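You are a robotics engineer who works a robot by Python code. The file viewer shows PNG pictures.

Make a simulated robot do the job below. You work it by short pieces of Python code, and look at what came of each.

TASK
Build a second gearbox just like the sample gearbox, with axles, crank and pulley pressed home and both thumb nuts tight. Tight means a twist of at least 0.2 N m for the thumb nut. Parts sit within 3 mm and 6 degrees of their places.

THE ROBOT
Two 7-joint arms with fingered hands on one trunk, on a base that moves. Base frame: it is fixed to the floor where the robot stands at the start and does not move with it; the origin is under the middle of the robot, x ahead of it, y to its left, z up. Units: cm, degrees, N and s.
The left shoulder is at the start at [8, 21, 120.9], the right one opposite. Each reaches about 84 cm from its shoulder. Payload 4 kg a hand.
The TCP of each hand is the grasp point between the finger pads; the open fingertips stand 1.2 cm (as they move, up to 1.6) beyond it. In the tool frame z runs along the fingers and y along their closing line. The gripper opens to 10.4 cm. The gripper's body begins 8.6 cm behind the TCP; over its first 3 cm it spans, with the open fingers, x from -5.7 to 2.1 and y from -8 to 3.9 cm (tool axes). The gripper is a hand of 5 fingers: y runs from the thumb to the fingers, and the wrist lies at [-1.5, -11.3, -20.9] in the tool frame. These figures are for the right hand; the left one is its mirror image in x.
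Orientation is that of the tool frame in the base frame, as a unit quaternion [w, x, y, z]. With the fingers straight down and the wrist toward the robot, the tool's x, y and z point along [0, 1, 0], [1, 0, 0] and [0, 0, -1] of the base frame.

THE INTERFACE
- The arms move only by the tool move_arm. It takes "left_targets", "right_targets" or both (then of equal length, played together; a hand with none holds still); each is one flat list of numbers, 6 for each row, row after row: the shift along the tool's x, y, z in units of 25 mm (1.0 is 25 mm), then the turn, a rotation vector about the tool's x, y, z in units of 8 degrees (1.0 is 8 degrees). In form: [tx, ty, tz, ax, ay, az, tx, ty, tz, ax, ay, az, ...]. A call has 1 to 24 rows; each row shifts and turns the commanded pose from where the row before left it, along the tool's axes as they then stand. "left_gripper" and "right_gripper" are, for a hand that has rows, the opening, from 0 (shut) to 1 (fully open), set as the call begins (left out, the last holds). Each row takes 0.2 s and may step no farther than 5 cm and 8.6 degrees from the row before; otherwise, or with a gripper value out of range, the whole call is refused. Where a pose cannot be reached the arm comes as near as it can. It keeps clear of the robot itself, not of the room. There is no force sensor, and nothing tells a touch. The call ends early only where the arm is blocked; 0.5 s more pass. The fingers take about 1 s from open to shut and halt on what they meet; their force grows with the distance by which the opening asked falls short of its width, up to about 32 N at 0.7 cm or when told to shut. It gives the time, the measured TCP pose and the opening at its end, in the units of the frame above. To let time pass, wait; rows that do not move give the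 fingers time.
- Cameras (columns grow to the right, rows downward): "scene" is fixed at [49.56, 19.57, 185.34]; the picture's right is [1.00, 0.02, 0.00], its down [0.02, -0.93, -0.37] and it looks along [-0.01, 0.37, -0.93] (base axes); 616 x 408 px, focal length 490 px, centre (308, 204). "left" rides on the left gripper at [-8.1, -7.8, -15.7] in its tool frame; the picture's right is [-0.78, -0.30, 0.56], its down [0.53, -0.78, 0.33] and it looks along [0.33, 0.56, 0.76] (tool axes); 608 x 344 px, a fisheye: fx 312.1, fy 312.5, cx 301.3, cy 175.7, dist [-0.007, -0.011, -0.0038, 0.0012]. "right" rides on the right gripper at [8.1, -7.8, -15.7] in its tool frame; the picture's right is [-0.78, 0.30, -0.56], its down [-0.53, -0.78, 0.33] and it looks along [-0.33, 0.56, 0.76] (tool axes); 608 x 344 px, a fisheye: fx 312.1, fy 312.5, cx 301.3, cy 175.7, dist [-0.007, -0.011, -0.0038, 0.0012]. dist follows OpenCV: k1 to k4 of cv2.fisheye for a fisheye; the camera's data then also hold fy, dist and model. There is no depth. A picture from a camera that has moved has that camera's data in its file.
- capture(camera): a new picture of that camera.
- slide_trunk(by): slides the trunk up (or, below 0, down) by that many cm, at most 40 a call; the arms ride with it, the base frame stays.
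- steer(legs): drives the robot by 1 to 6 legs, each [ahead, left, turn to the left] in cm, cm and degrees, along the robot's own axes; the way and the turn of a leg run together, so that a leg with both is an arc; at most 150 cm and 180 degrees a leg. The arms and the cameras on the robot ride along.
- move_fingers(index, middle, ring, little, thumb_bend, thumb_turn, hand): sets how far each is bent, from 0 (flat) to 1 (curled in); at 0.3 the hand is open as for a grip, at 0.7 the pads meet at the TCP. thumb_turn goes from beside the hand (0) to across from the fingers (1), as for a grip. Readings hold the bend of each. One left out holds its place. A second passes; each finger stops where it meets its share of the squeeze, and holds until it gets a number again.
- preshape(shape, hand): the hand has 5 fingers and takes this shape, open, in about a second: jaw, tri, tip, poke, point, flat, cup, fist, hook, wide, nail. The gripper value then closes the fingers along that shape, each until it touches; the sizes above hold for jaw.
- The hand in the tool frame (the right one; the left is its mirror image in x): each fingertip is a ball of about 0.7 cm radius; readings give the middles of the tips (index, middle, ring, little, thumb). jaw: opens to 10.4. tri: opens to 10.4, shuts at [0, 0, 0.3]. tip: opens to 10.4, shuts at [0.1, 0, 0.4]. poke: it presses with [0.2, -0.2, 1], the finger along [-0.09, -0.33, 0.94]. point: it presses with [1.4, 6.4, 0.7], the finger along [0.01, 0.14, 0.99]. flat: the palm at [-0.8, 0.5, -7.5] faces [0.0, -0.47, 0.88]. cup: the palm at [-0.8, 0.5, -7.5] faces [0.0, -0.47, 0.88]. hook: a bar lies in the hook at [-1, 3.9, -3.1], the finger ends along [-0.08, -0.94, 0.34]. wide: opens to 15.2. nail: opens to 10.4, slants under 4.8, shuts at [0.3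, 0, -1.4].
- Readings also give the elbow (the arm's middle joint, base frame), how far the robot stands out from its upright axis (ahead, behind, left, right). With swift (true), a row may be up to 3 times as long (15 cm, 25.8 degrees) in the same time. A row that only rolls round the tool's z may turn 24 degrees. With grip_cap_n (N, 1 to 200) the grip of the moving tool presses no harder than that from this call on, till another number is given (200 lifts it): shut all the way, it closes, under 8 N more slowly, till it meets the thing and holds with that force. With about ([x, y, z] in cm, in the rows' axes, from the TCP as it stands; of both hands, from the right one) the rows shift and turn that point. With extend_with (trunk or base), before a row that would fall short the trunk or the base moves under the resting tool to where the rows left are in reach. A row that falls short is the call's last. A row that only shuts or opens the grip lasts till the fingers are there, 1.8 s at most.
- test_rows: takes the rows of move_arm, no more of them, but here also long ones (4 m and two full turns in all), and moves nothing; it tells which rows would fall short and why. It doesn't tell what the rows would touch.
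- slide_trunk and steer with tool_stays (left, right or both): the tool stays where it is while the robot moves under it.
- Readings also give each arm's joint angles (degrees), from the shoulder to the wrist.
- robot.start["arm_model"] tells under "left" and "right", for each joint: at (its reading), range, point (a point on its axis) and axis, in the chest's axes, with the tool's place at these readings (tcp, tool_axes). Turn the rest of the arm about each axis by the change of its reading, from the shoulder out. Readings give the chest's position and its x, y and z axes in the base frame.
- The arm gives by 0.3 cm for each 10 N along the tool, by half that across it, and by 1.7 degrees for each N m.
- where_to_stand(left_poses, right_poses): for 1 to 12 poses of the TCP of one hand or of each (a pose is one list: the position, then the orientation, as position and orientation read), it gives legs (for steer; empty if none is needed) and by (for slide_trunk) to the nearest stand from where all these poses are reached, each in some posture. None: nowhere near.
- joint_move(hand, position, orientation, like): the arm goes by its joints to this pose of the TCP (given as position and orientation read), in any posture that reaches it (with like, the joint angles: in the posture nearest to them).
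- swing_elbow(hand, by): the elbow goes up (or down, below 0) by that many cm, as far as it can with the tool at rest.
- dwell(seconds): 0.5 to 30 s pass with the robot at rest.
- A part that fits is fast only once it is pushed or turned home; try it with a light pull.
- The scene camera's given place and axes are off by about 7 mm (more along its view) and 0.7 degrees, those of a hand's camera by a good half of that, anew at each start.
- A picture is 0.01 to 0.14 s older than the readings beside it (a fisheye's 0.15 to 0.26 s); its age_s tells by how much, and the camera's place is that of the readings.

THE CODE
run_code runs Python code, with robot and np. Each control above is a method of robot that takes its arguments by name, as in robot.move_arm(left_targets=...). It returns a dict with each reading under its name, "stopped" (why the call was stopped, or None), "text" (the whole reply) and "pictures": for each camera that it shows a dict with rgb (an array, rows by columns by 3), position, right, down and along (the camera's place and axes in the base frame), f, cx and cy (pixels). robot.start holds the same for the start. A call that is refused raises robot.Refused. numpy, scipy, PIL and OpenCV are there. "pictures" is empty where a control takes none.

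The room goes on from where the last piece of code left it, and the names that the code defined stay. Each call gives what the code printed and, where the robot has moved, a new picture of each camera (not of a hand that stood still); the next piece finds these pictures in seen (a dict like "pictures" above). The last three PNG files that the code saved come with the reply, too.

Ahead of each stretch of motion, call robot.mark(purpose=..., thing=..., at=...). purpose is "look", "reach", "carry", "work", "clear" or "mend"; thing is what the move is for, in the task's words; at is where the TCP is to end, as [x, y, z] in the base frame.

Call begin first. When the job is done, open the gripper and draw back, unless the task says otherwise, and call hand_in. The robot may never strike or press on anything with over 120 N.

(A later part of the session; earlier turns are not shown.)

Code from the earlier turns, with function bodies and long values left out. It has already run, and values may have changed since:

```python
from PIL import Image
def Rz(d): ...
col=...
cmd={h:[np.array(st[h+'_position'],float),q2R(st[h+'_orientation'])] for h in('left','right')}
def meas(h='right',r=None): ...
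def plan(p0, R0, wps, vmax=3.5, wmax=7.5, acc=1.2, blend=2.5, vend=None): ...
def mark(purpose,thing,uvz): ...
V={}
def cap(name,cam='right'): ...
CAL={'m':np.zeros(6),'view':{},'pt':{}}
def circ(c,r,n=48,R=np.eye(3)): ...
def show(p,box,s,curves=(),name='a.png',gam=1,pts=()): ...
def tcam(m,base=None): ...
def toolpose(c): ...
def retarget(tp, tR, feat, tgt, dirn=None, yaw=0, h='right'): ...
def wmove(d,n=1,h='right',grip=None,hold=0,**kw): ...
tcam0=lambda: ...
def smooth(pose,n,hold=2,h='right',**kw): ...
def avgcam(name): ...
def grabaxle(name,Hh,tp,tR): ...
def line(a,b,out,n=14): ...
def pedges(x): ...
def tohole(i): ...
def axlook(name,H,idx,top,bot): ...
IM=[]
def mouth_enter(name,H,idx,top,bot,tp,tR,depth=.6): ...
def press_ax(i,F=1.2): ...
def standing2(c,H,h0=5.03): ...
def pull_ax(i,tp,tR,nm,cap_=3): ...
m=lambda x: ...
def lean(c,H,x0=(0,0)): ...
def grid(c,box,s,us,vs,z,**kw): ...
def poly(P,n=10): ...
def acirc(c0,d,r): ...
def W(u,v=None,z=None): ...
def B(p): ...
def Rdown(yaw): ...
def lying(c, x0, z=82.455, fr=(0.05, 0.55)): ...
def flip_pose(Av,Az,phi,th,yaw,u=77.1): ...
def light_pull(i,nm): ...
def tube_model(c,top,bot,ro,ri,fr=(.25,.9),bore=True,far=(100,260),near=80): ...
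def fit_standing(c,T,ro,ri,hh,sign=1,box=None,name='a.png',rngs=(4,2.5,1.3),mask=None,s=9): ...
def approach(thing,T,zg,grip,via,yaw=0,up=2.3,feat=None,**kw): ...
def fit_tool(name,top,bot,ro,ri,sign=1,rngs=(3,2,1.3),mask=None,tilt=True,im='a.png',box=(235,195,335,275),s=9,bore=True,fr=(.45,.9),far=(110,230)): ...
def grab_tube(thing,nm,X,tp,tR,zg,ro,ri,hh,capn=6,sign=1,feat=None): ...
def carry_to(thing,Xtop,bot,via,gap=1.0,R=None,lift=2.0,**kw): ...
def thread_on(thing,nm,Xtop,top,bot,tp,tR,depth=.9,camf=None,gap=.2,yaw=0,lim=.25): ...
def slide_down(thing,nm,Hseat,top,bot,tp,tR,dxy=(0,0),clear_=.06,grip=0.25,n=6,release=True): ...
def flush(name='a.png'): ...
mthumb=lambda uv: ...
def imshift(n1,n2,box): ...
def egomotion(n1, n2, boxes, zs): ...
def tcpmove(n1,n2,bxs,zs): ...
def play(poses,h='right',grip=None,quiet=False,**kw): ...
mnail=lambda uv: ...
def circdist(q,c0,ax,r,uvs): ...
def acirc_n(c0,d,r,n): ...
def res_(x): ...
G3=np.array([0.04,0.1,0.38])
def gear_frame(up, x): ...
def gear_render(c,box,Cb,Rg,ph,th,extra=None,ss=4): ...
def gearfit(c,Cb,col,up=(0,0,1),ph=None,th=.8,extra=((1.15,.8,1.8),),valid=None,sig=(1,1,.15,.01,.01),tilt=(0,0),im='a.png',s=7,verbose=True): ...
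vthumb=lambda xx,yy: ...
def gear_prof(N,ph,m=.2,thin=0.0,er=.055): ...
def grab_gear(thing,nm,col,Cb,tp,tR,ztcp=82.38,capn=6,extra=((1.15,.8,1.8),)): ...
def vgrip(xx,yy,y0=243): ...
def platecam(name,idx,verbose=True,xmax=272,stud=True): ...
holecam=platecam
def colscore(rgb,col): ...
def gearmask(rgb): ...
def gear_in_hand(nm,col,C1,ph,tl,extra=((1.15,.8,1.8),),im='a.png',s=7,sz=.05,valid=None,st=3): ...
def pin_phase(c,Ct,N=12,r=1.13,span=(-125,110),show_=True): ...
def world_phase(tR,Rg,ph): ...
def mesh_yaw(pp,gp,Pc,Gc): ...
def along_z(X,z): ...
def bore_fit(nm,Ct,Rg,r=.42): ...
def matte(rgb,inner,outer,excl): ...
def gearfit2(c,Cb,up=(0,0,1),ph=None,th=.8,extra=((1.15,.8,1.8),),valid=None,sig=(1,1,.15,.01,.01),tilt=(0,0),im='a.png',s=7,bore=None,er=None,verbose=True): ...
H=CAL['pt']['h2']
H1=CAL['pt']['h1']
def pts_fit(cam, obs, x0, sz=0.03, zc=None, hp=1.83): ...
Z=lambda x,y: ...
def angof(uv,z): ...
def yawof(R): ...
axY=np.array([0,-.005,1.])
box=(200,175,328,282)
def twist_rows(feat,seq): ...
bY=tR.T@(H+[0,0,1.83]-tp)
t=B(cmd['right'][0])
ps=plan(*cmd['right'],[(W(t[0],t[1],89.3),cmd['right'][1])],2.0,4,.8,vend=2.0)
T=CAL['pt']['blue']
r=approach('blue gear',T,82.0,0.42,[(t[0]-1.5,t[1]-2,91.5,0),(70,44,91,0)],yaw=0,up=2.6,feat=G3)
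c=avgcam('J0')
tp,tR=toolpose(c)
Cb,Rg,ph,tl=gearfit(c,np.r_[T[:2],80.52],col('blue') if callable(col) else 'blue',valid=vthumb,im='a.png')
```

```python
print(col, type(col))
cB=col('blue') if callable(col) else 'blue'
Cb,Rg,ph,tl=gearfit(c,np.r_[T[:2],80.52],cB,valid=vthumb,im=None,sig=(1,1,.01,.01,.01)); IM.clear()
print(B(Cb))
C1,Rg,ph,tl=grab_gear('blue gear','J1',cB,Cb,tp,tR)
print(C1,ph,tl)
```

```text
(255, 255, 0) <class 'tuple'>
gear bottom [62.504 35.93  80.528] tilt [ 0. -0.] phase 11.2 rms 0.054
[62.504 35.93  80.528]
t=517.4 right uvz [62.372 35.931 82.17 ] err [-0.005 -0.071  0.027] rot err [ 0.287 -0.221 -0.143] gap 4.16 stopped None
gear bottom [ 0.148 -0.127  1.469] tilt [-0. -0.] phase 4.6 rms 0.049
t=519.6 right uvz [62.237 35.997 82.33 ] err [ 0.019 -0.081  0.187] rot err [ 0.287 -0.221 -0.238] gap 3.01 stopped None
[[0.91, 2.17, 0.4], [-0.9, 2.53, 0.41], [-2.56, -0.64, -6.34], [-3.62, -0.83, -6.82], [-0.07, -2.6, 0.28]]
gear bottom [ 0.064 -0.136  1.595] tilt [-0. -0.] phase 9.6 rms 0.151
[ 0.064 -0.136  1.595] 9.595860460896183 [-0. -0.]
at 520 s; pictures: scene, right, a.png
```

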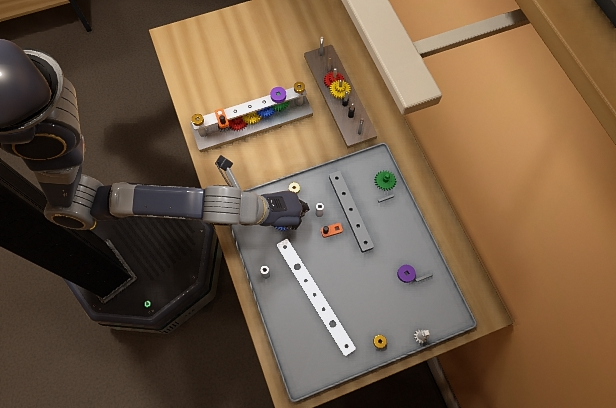

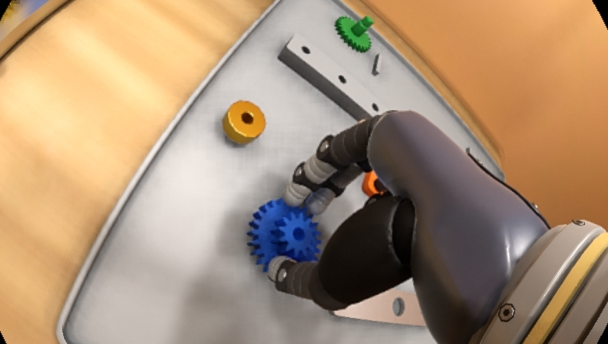

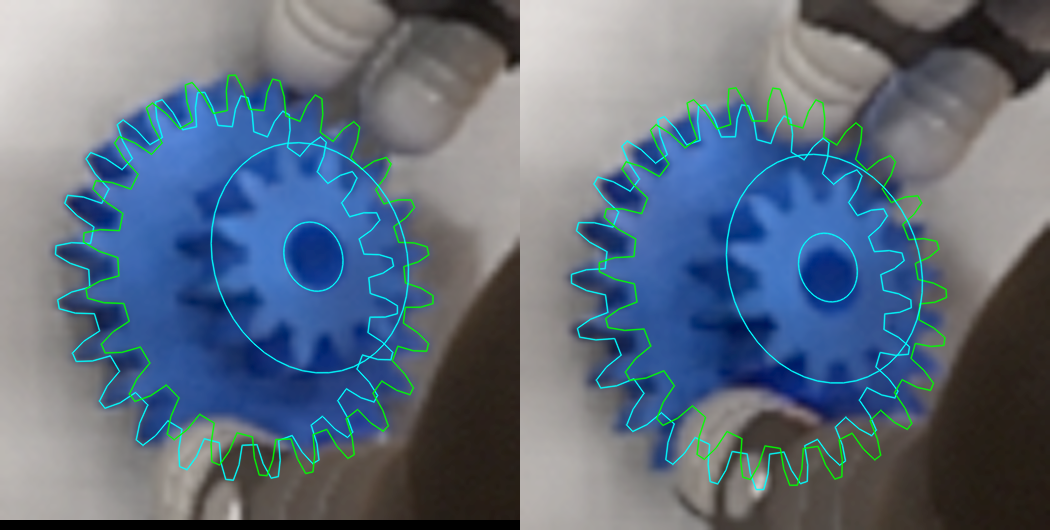

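```python
mark('reach','blue gear',B(cmd['right'][0])+[0,0,.22])
r=wmove((0,0,.22),1,grip=0,grip_cap_n=6,hold=2); print(r['right_fingertips'])
cap('J2'); q=tcam(CAL['m'],V['J2'])
C1,Rg,ph,tl=gearfit(q,np.r_[0,-.1,1.9],cB,up=(0,0,-1),valid=vgrip,im='a.png',s=8,sig=(1,1,.01,.01,.01))
```

```text
t=520.7 right uvz [62.265 36.093 82.32 ] err [ 0.047  0.015 -0.043] rot err [ 0.287 -0.221 -0.143] gap 2.96 stopped None
[[0.91, 2.17, 0.4], [-0.9, 2.53, 0.41], [-2.59, -0.52, -6.61], [-3.73, -0.63, -7.13], [-0.07, -2.6, 0.28]]
gear bottom [-0.078 -0.189  1.893] tilt [-0. -0.] phase 5.3 rms 0.067
at 521 s; pictures: scene, a.png
```

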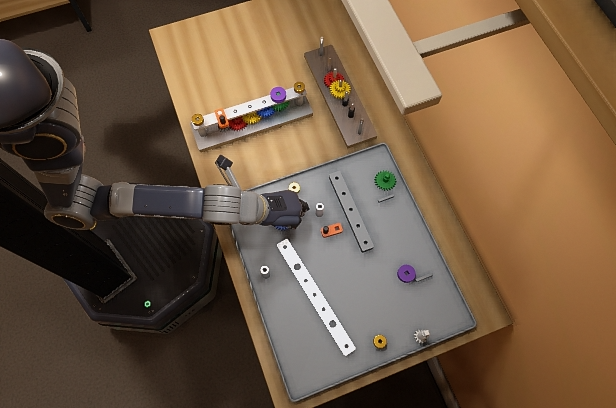

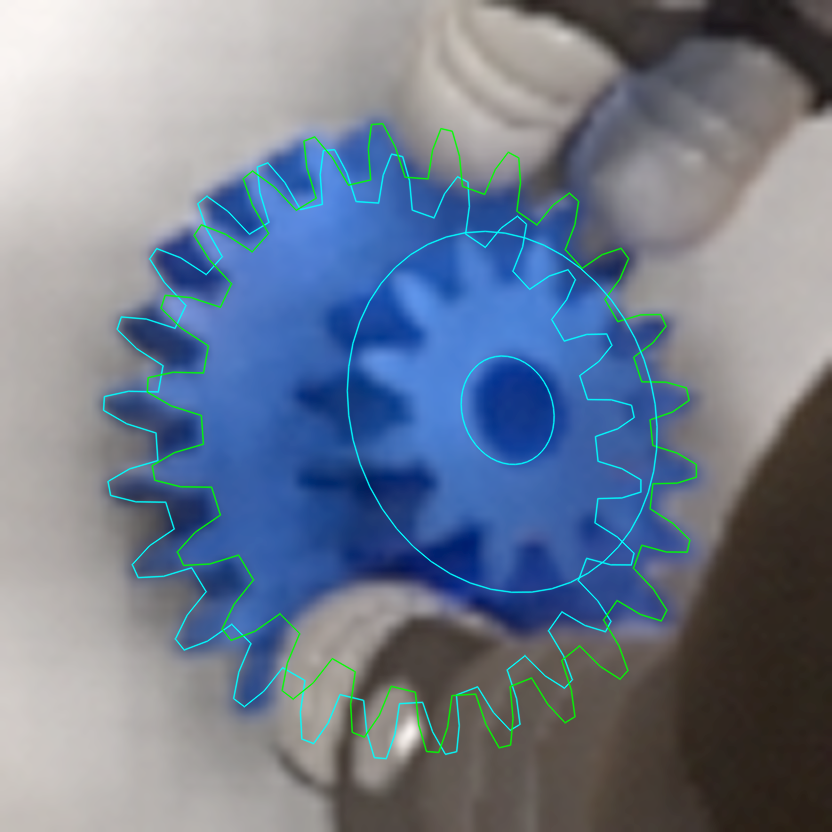

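```python
mark('reach','blue gear',B(cmd['right'][0])+[0,0,.2])
r=wmove((0,0,.2),1,grip=0,grip_cap_n=6,hold=2); print(r['right_fingertips'])
cap('J2'); q=tcam(CAL['m'],V['J2'])
C1,Rg,ph,tl=gearfit(q,np.r_[0,-.1,1.9],cB,up=(0,0,-1),valid=vgrip,im='a.png',s=8,sig=(1,1,.01,.01,.01))
```

```text
t=521.3 right uvz [62.198 36.088 82.7  ] err [-0.02   0.01   0.137] rot err [ 0.287 -0.221 -0.238] gap 2.96 stopped None
[[0.91, 2.17, 0.4], [-0.9, 2.53, 0.41], [-2.59, -0.52, -6.61], [-3.73, -0.63, -7.13], [-0.07, -2.6, 0.28]]
gear bottom [-0.068 -0.194  1.893] tilt [-0. -0.] phase 5.3 rms 0.067
at 521 s; pictures: scene, a.png
```

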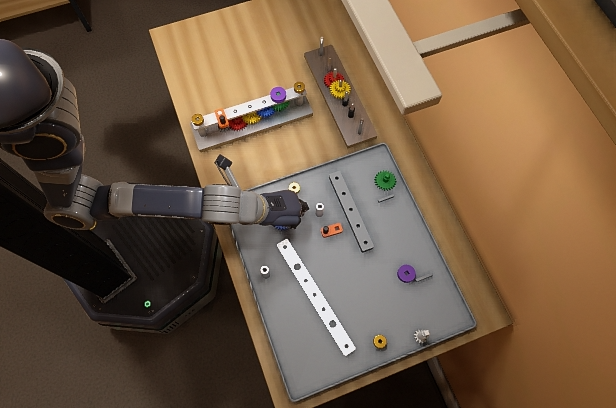

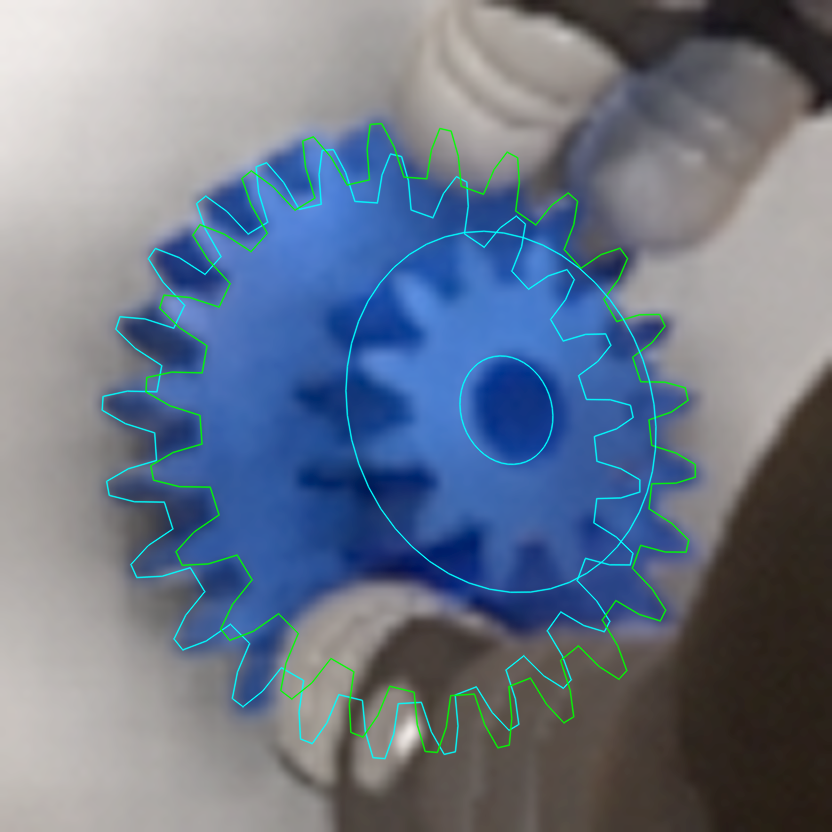

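```python
print('gear',imshift('J1','J2',(250,210,315,255)),'nut',imshift('J1','J2',(215,95,270,150)),'plate',imshift('J1','J2',(350,295,420,325)))
print('gear o->J1',imshift('J1o','J1',(250,210,315,255)),'nut',imshift('J1o','J1',(215,95,270,150)))
a=show(V['J1o'],(230,175,345,295),5,name=None); b=show(V['J2'],(230,175,345,295),5,name=None); Image.fromarray(np.hstack([a,b])).save('a.png')
```

```text
gear [-0.074  0.08 ] nut [-0.838  1.93 ] plate [-1.495  0.23 ]
gear o->J1 [-0.34   3.686] nut [ 2.294 -0.91 ]
at 521 s; pictures: a.png
```

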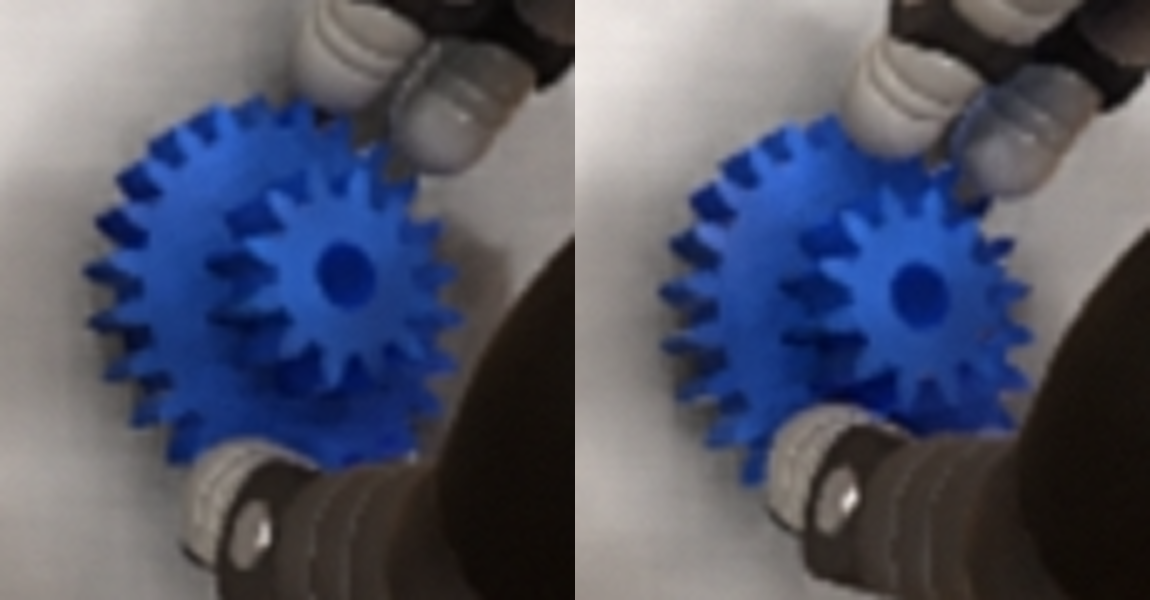

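```python
mark('mend','blue gear',B(cmd['right'][0])+[0,0,-.15])
r=wmove((-.06,0,-.17),1,quiet=True); r=wmove((0,0,0),1,grip=0.37); cap('J3o'); print(r['right_fingertips'])
print('nut',imshift('J1','J3o',(215,95,270,150)),'gear',imshift('J1','J3o',(250,215,315,250)))
d,res=egomotion('J1','J3o',[(215,95,270,150),(350,295,420,325),(275,25,345,100),(45,230,110,335)],[82,81.2,81.8,81.5]) if 'J1' in CAL['C'] or avgcam('J1') else None
print(tcpmove('J1','J3o',[(215,95,270,150),(350,295,420,325),(275,25,345,100),(45,230,110,335)],[82,81.2,81.8,81.5]))
show(V['J3o'],(230,175,345,295),6,name='a.png')
```

```text
t=522.9 right uvz [62.183 36.051 82.51 ] err [ 0.025 -0.027  0.117] rot err [ 0.287 -0.221 -0.143] gap 3.7 stopped None
[[0.96, 2.6, 0.48], [-0.92, 2.64, 0.47], [-2.5, -0.63, -5.61], [-3.67, -0.75, -6.18], [0.0, -2.73, 0.32]]
nut [0.299 0.525] gear [-1.703 -0.733]
(array([-0.086,  0.059,  0.127]), np.float64(0.854229654807682))
at 523 s; pictures: scene, right, a.png
```

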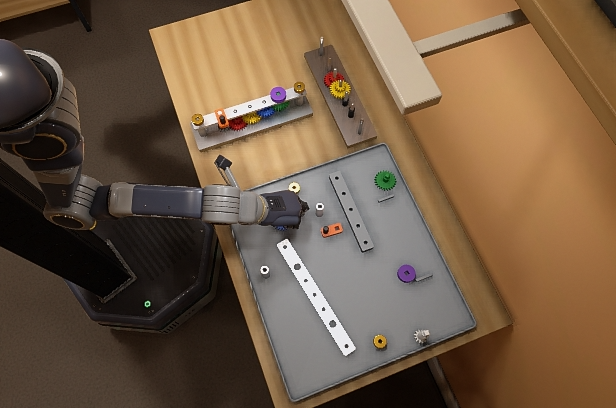

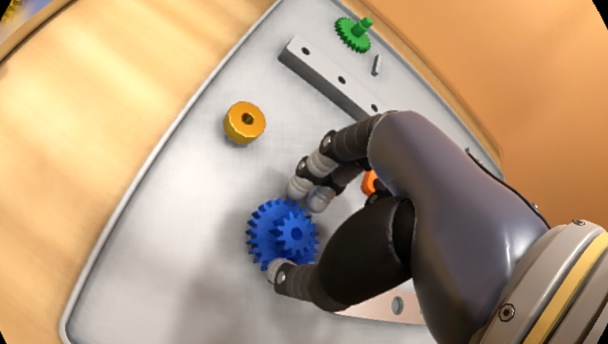

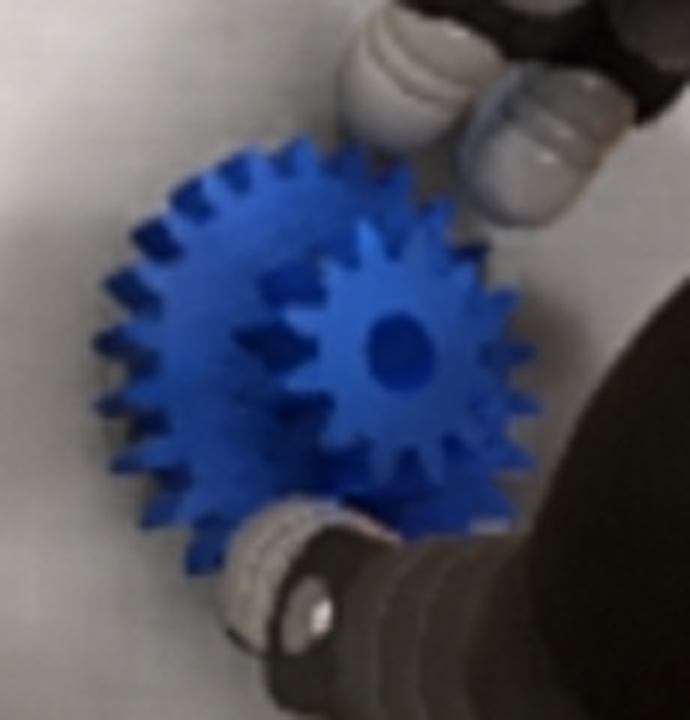

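```python
mark('reach','blue gear',B(cmd['right'][0])+[0,0,.12])
r=wmove((0,0,.12),1,quiet=True); r=wmove((0,0,0),1,grip=0,grip_cap_n=6,hold=1); print(r['right_fingertips']); cap('J3')
bx=[(215,95,270,150),(350,295,420,325),(275,25,345,100),(45,230,110,335)]; zs=[82,81.2,81.8,81.5]
print(tcpmove('J1','J3',bx,zs))
q=tcam(CAL['m'],V['J3'])
C1,Rg,ph,tl=gearfit(q,np.r_[0,-.1,2.0],cB,up=(0,0,-1),valid=vgrip,im='a.png',s=8,sig=(1,1,.01,.01,.01))
```

```text
t=525.1 right uvz [62.159 36.125 82.5  ] err [ 0.001  0.047 -0.013] rot err [ 0.287 -0.221 -0.238] gap 1.77 stopped None
[[0.9, 1.57, 0.35], [-0.93, 1.8, 0.39], [-2.46, -0.88, -6.2], [-3.59, -0.78, -6.78], [-0.01, -1.73, 0.34]]
(array([-0.162,  0.022,  0.362]), np.float64(1.5836089344506945))
gear bottom [0.101 0.027 1.997] tilt [-0. -0.] phase 8.9 rms 0.061
at 525 s; pictures: scene, right, a.png
```

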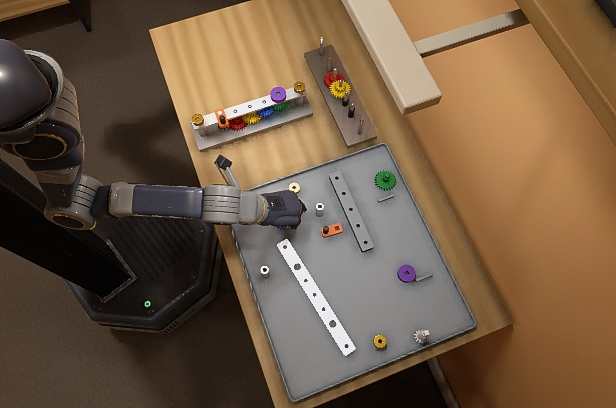

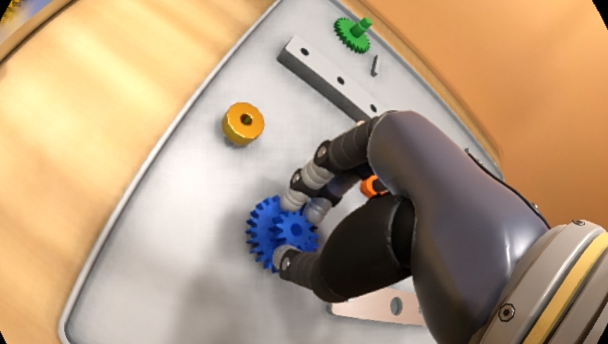

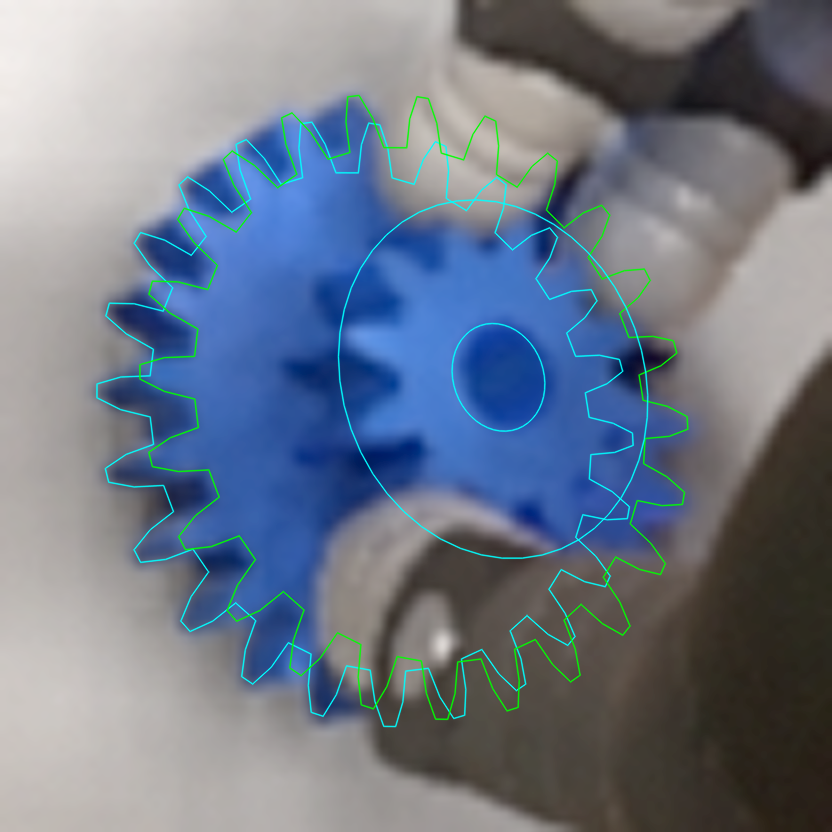

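```python
H2=CAL['pt']['h2']; H3=CAL['pt']['h3']
for nm in ('I15','I16'):
    c=holecam(nm,[],True); print(pin_phase(c,H1+[0,0,1.83]),pin_phase(c,H2+[0,0,2.83]),pin_phase(c,H2+[0,0,1.8],N=24,r=2.4,span=(-100,60)),pin_phase(c,H1+[0,0,.8],N=24,r=2.4,span=(-100,60)))
pp2=pin_phase(c,H2+[0,0,2.83])[0]
g1=gear_prof(12,pp2,er=0.02); g1=np.r_[g1,g1[:1]]
a=show(c,(215,200,300,290),8,[H2+[0,0,2.83]+g1],name=None,gam=1.3); b=show(c,(215,200,300,290),8,[],name=None,gam=1.3)
Image.fromarray(np.hstack([a,b])).save('a.png')
tpn,tRn=meas(); print(world_phase(tRn,Rg,ph), mesh_yaw(pp2,world_phase(tRn,Rg,ph),H2,H3))
```

```text
platecam I15 [ 0.012  0.045  0.028 -0.066  0.002  0.02 ] med 0.09 n 43
(np.float64(9.257473253366431), np.float64(28.11645875925478)) (np.float64(7.0783125918537735), np.float64(15.058359869698045)) (np.float64(8.36194051103421), np.float64(24.83464178596438)) (np.float64(1.1130859080605076), np.float64(32.04964468010756))
platecam I16 [ 0.003 -0.005  0.103 -0.048  0.03   0.078] med 0.10 n 50
(np.float64(9.280306450858223), np.float64(30.60088158856293)) (np.float64(3.696574969744457), np.float64(16.71659128010086)) (np.float64(9.262142293763247), np.float64(44.816387356274)) (np.float64(0.5559742352482365), np.float64(18.04607693683195))
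120.66429413744216 -6.503791451282538
at 525 s; pictures: a.png
```

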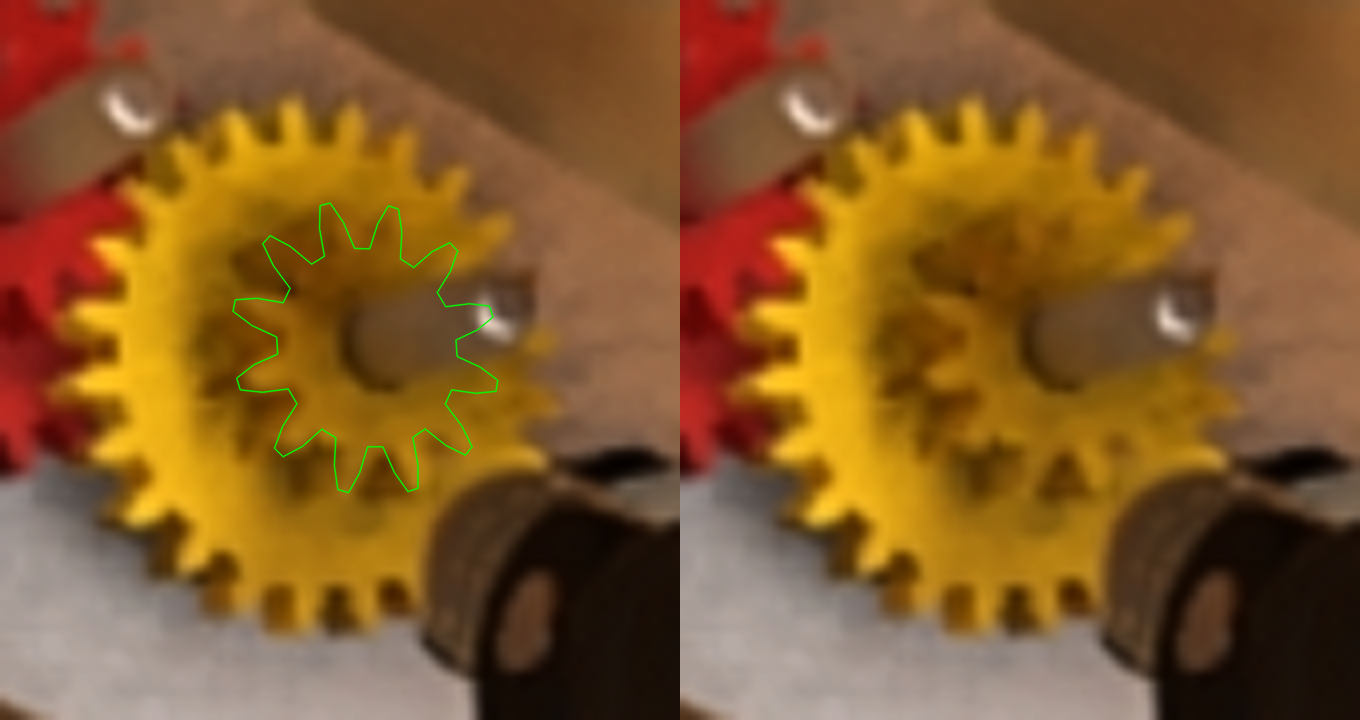

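```python
pp2=2.6
botB=np.array([.08,.03,2.0])
carry_to('blue gear',H3+[0,0,5.2],botB,[(66,39,90,-2),(80,50,92.2,-5)],gap=.65,R=Rdown(-6),lift=2.0)
cap('J4'); c=holecam('J4',[],True); tp,tR=toolpose(c)
print(imshift('J3','J4',(275,222,312,245)))
q=tcam(CAL['m'],V['J4'])
C1,Rg,ph,tl=gearfit(q,botB,cB,up=(0,0,-1),valid=vgrip,im='a.png',s=8,sig=(1,1,.01,3,3))
print(B(tp+tR@C1-H3-[0,0,5.2]),B(tR@Rg[:,2]),B(tR[:,2]))
```

```text
t=529.8 right uvz [86.906 59.044 89.74 ] err [ 0.24  -0.081  0.093] rot err [ 0.256  0.02  -0.061] gap 1.78 stopped None
[0.9, 1.57, 0.35] [-0.01, -1.73, 0.34]
platecam J4 [ 0.021  0.039  0.04  -0.088  0.045  0.033] med 0.06 n 55
[-0.98  -0.236]
gear bottom [ 0.113 -0.021  2.005] tilt [4.508 3.701] phase 8.4 rms 0.092
[-0.062  0.105  0.848] [ 0.072 -0.076  0.994] [-0.001  0.004 -1.   ]
at 530 s; pictures: scene, right, a.png
```

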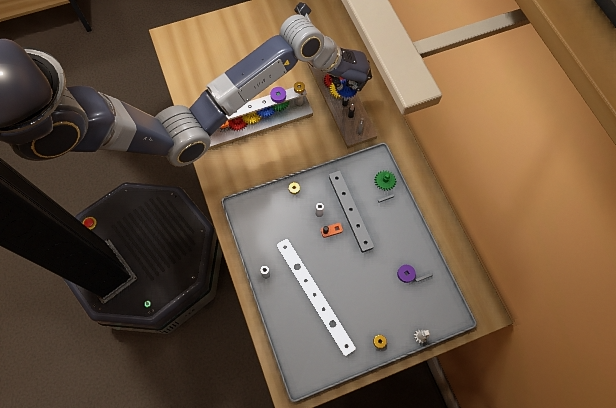

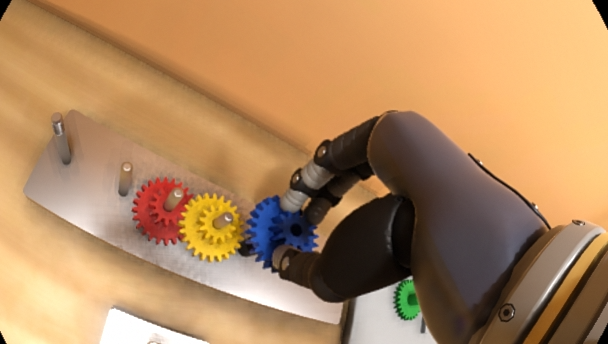

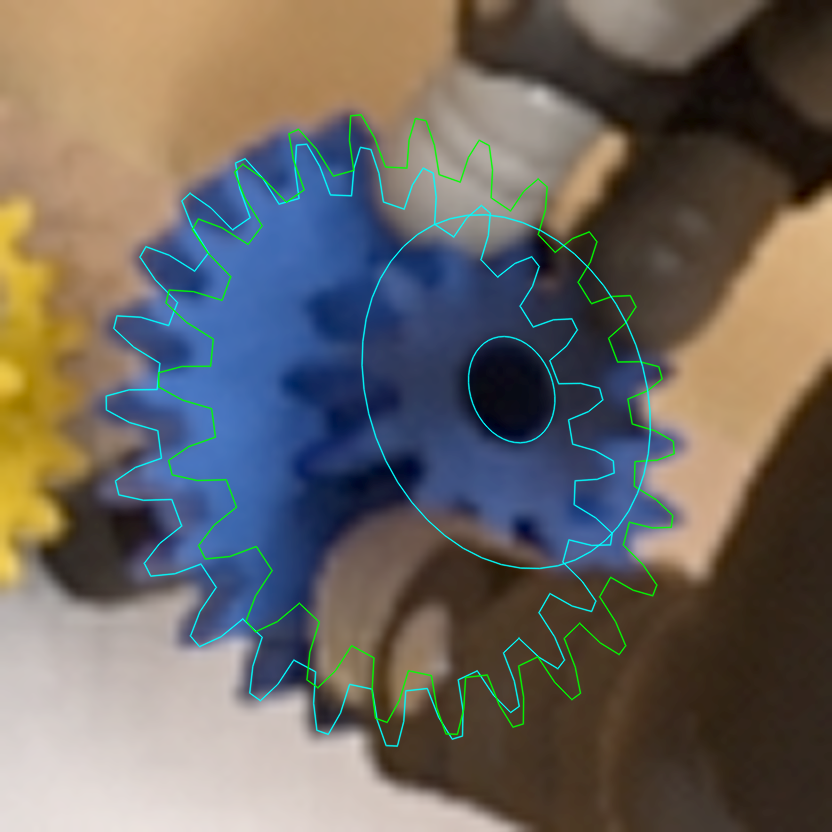

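```python
q3=tcam(CAL['m'],V['J3']); q4=tcam(CAL['m'],V['J4'])
C3,Rg3,ph3,tl3=gearfit(q3,botB,cB,up=(0,0,-1),valid=vgrip,im=None,s=8,sig=(1,1,.01,.01,.01)); IM.clear()
gp=gear_prof(24,ph3,er=0.02); gp=np.r_[gp,gp[:1]]
cv_=[C3+gp@Rg3.T,C3+(gp+[0,0,.8])@Rg3.T,circ(C3+Rg3[:,2]*1.83,.42,R=Rg3)]
bxx=(240,190,325,280)
Image.fromarray(np.hstack([show(q,bxx,8,cv_,name=None,gam=.7) for q in (q3,q4)])).save('a.png')
print(bore_fit('J3',C3+Rg3[:,2]*1.83,Rg3),bore_fit('J4',C3+Rg3[:,2]*1.83,Rg3),C3)
print(pin_phase(c,H2+[0,0,2.83]),pin_phase(c,H2+[0,0,1.8],N=24,r=2.4,span=(-100,60)))
```

```text
gear bottom [0.102 0.026 1.997] tilt [-0. -0.] phase 8.9 rms 0.061
(array([0.049, 0.062, 0.167]), np.float64(0.1526480460729337)) (array([0.063, 0.048, 0.167]), np.float64(0.15338948685898462)) [0.102 0.026 1.997]
(np.float64(1.7926244443332484), np.float64(34.55504018018441)) (np.float64(9.57486416484334), np.float64(43.98237017600516))
at 530 s; pictures: a.png
```

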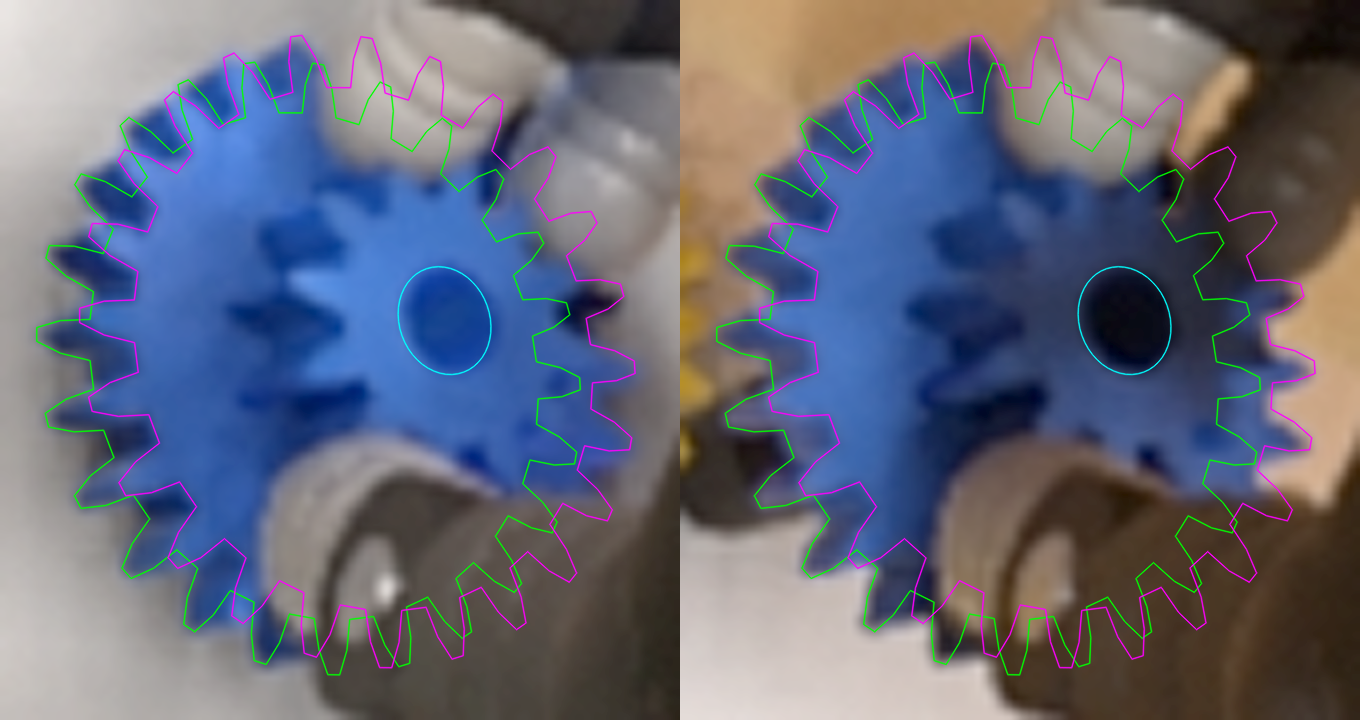

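```python
botB=np.array([.08,.03,2.0]); axB=np.array([0,0,1.]); pp2=1.9
my=mesh_yaw(pp2,world_phase(tR,Rg3,ph3),H2,H3); print(my,B(tp+tR@botB-H3-[0,0,5.2]))
pz=retarget(tp,tR,botB,H3+[0,0,5.2+.12],axB,my); mark('carry','blue gear',B(pz[0])); smooth(pz,4,hold=1)
cap('J5'); c=holecam('J5',[],True); tp,tR=toolpose(c); print(B(tp+tR@botB-H3-[0,0,5.2]),B(tR@axB),mesh_yaw(pp2,world_phase(tR,Rg3,ph3),H2,H3))
show(c,(40,100,330,290),4.5,[circ(H2+[0,0,5.08],.397),circ(H1+[0,0,5.08],.397),circ(H3+[0,0,5.08],.397),circ(H3,.75),circ(tp+tR@botB,.42)],name='b.png',gam=.8)
```

```text
0.36173895904693154 [-0.015  0.068  0.853]
t=530.9 right uvz [86.778 58.858 89.12 ] err [ 0.097 -0.204  0.205] rot err [ 0.476  0.067 -0.514] gap 1.78 stopped None
platecam J5 [ 0.027 -0.028 -0.081  0.038 -0.011  0.034] med 0.08 n 54
[-0.055 -0.054  0.187] [-0.     0.005 -1.   ] 0.35033180487701543
at 531 s; pictures: scene, right, b.png
```

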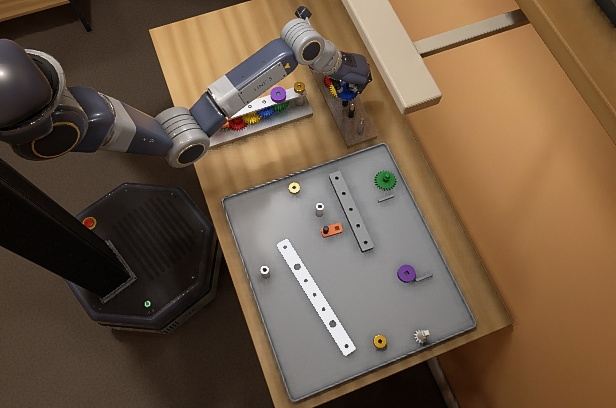

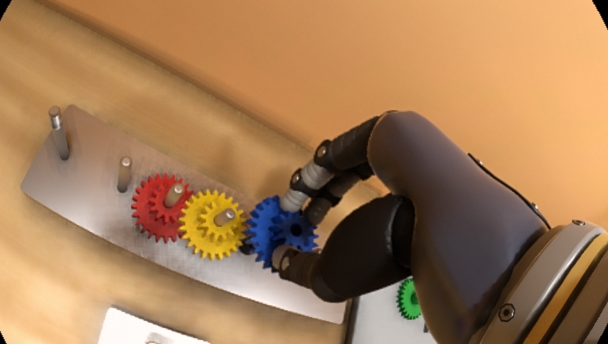

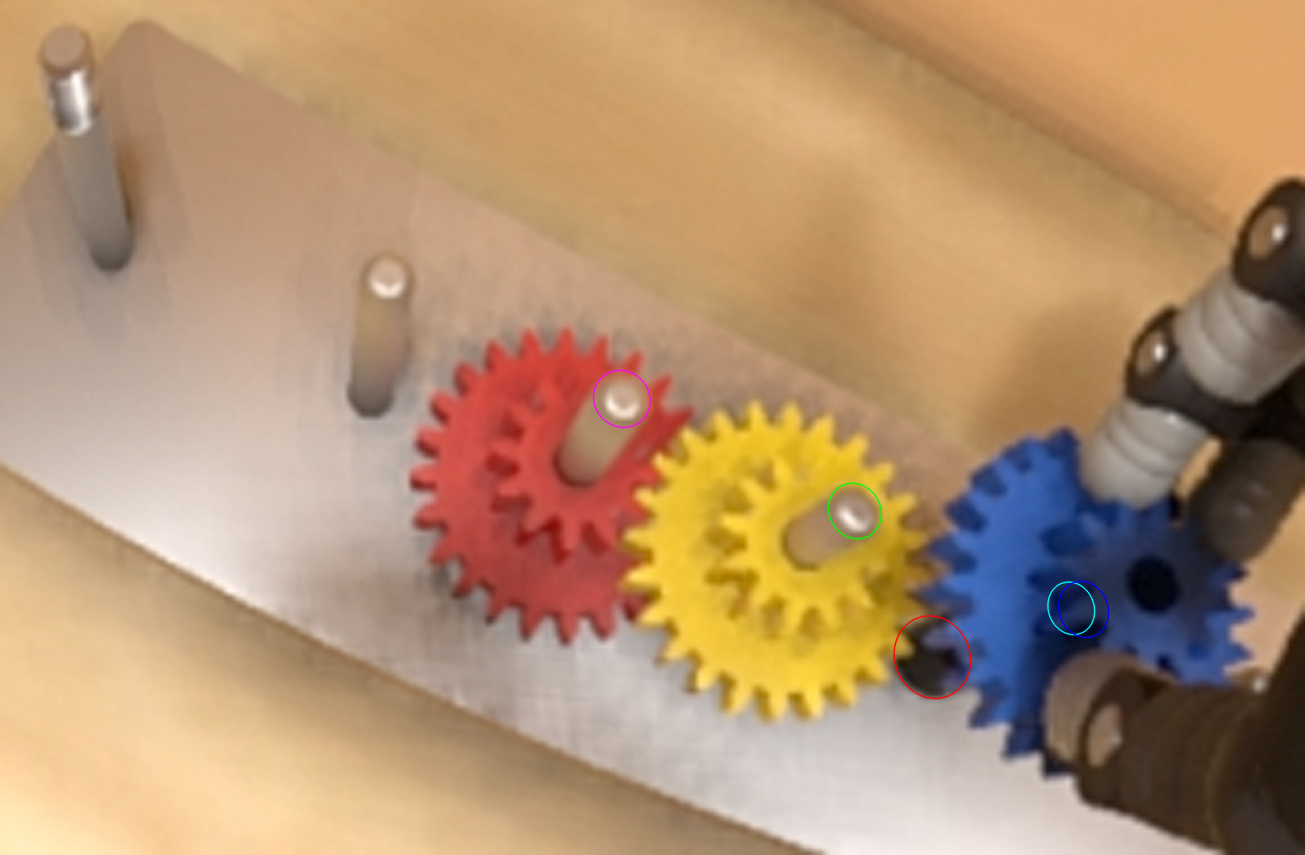

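```python
p0,R0=cmd['right']; dd=W(.05,.10,0)
mark('carry','blue gear',B(p0+dd-[0,0,.6]))
r=play([(p0+dd*a-[0,0,.6*b],R0) for a,b in ((.7,0.05),(1,.2),(1,.5),(1,.8),(1,1),(1,1))]); print(r['right_fingertips'][0],r['right_fingertips'][4])
cap('J6'); c=holecam('J6',[],True); tp,tR=toolpose(c); print('in',B(tp+tR@botB-(H3+[0,0,5.2])))
print(bore_fit('J6',C3+Rg3[:,2]*1.83,Rg3))
show(tcam(CAL['m'],V['J6']),bxx,8,cv_,gam=.7)
```

```text
t=532.2 right uvz [86.801 59.076 88.61 ] err [ 0.07  -0.086  0.295] rot err [ 0.476  0.067 -0.514] gap 1.79 stopped None
[0.9, 1.57, 0.35] [-0.01, -1.73, 0.34]
platecam J6 [ 0.083 -0.026 -0.001  0.019  0.053  0.042] med 0.10 n 56
in [ 0.041  0.035 -0.322]
(array([0.058, 0.047, 0.167]), np.float64(0.12956300646492044))
at 532 s; pictures: scene, right, a.png
```

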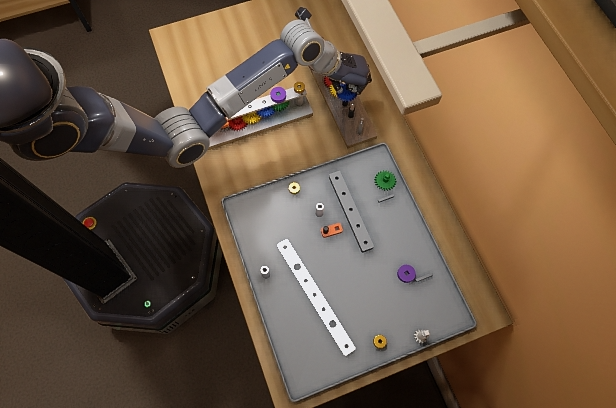

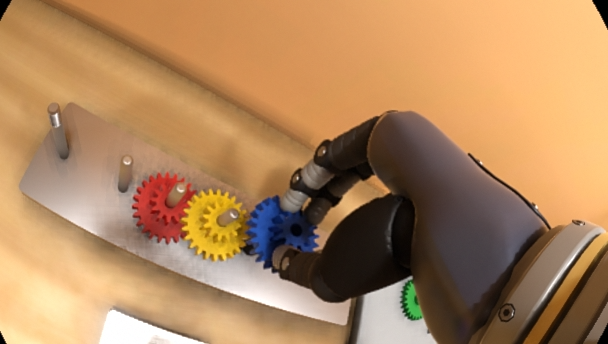

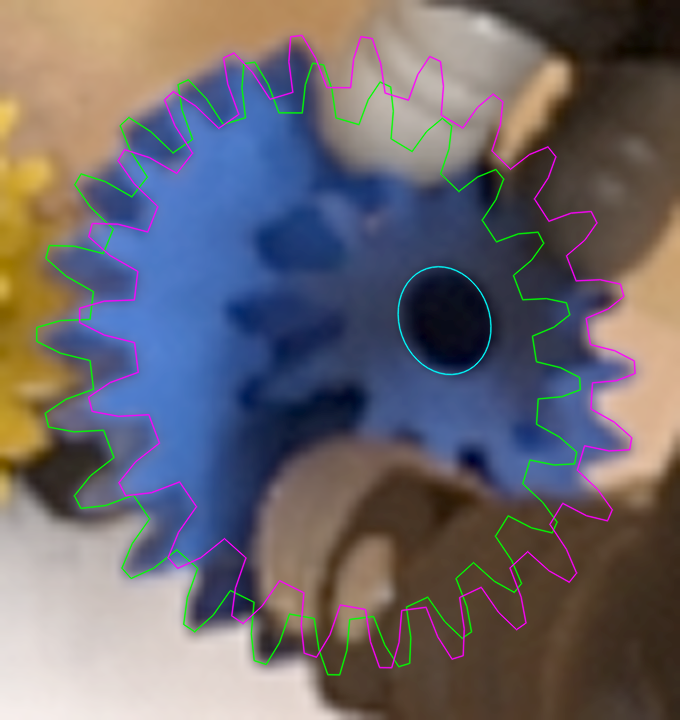

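```python
slide_down('blue gear','J7',H3+[0,0,2.5],botB-1.83*axB,botB,tp,tR,dxy=(-.02,-.04),clear_=0,n=6,release=False)
cap('J7'); c=holecam('J7',[],True); tp,tR=toolpose(c); print('in',B(tp+tR@botB-H3),B(tR@axB))
print(pin_phase(c,H2+[0,0,2.83]),mesh_yaw(pp2,world_phase(tR,Rg3,ph3),H2,H3))
show(c,(200,175,328,282),8,[circ(H3+[0,0,5.08],.397)],gam=.75)
```

```text
t=533.7 right uvz [86.802 58.892 86.06 ] err [ 0.091 -0.23   0.123] rot err [ 0.476  0.067 -0.422] gap 1.79 stopped None
[0.9, 1.57, 0.35] [0.19, -1.78, 0.31]
platecam J7 [ 0.02  -0.038 -0.055  0.013 -0.008  0.082] med 0.07 n 50
in [-0.016  0.005  2.397] [-0.     0.005 -1.   ]
(np.float64(0.8992485376126572), np.float64(40.05008167803489)) 0.33415168230598624
at 534 s; pictures: scene, right, a.png
```

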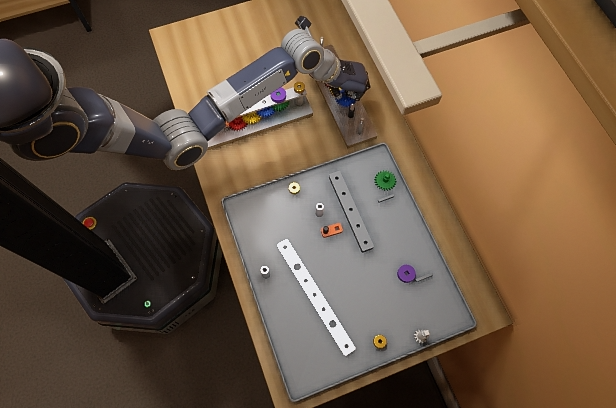

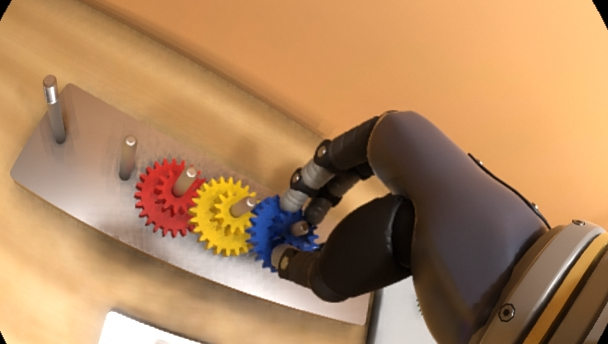

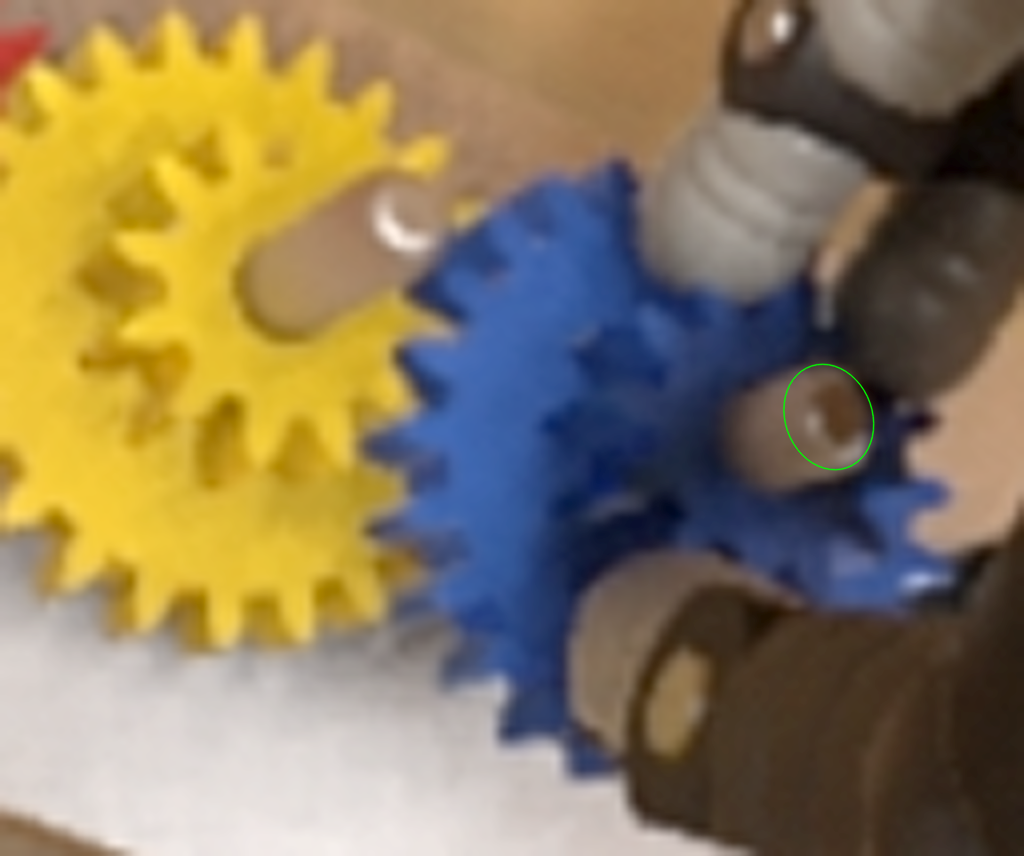

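```python
slide_down('blue gear','J8',H3+[0,0,2.0],botB-1.83*axB,botB,tp,tR,dxy=(0,0),clear_=0.05,n=2,release=True,grip=.37)
t=B(cmd['right'][0]); mark('clear','blue gear',(t[0],t[1],89.8))
ps=plan(*cmd['right'],[(W(t[0],t[1],89.8),cmd['right'][1])],2.0,4,.8,vend=2.0); r=play(ps,quiet=True); cap('J9')
T=CAL['pt']['grn']
r=approach('green gear',T,82.2,0.33,[(t[0],t[1]-2.5,91.2,-4),(87.3,46,91,0)],yaw=0,up=3.0,feat=G3)
cap('K0'); c=avgcam('K0'); tp,tR=toolpose(c)
show(c,(210,180,340,290),8,name='a.png',gam=.8)
show(V['J9'],(130,150,330,300),5,name='b.png',gam=.8)
```

```text
t=534.4 right uvz [86.874 58.938 85.77 ] err [ 0.164 -0.184  0.18 ] rot err [ 0.476  0.067 -0.422] gap 1.79 stopped None
[0.9, 1.57, 0.35] [0.01, -1.84, 0.36]
t=540.2 right uvz [87.579 36.683 85.77 ] err [-0.006 -0.189  0.19 ] rot err [ 0.413  0.002 -0.557] gap 3.22 stopped None
at 540 s; pictures: scene, right, a.png, b.png
```

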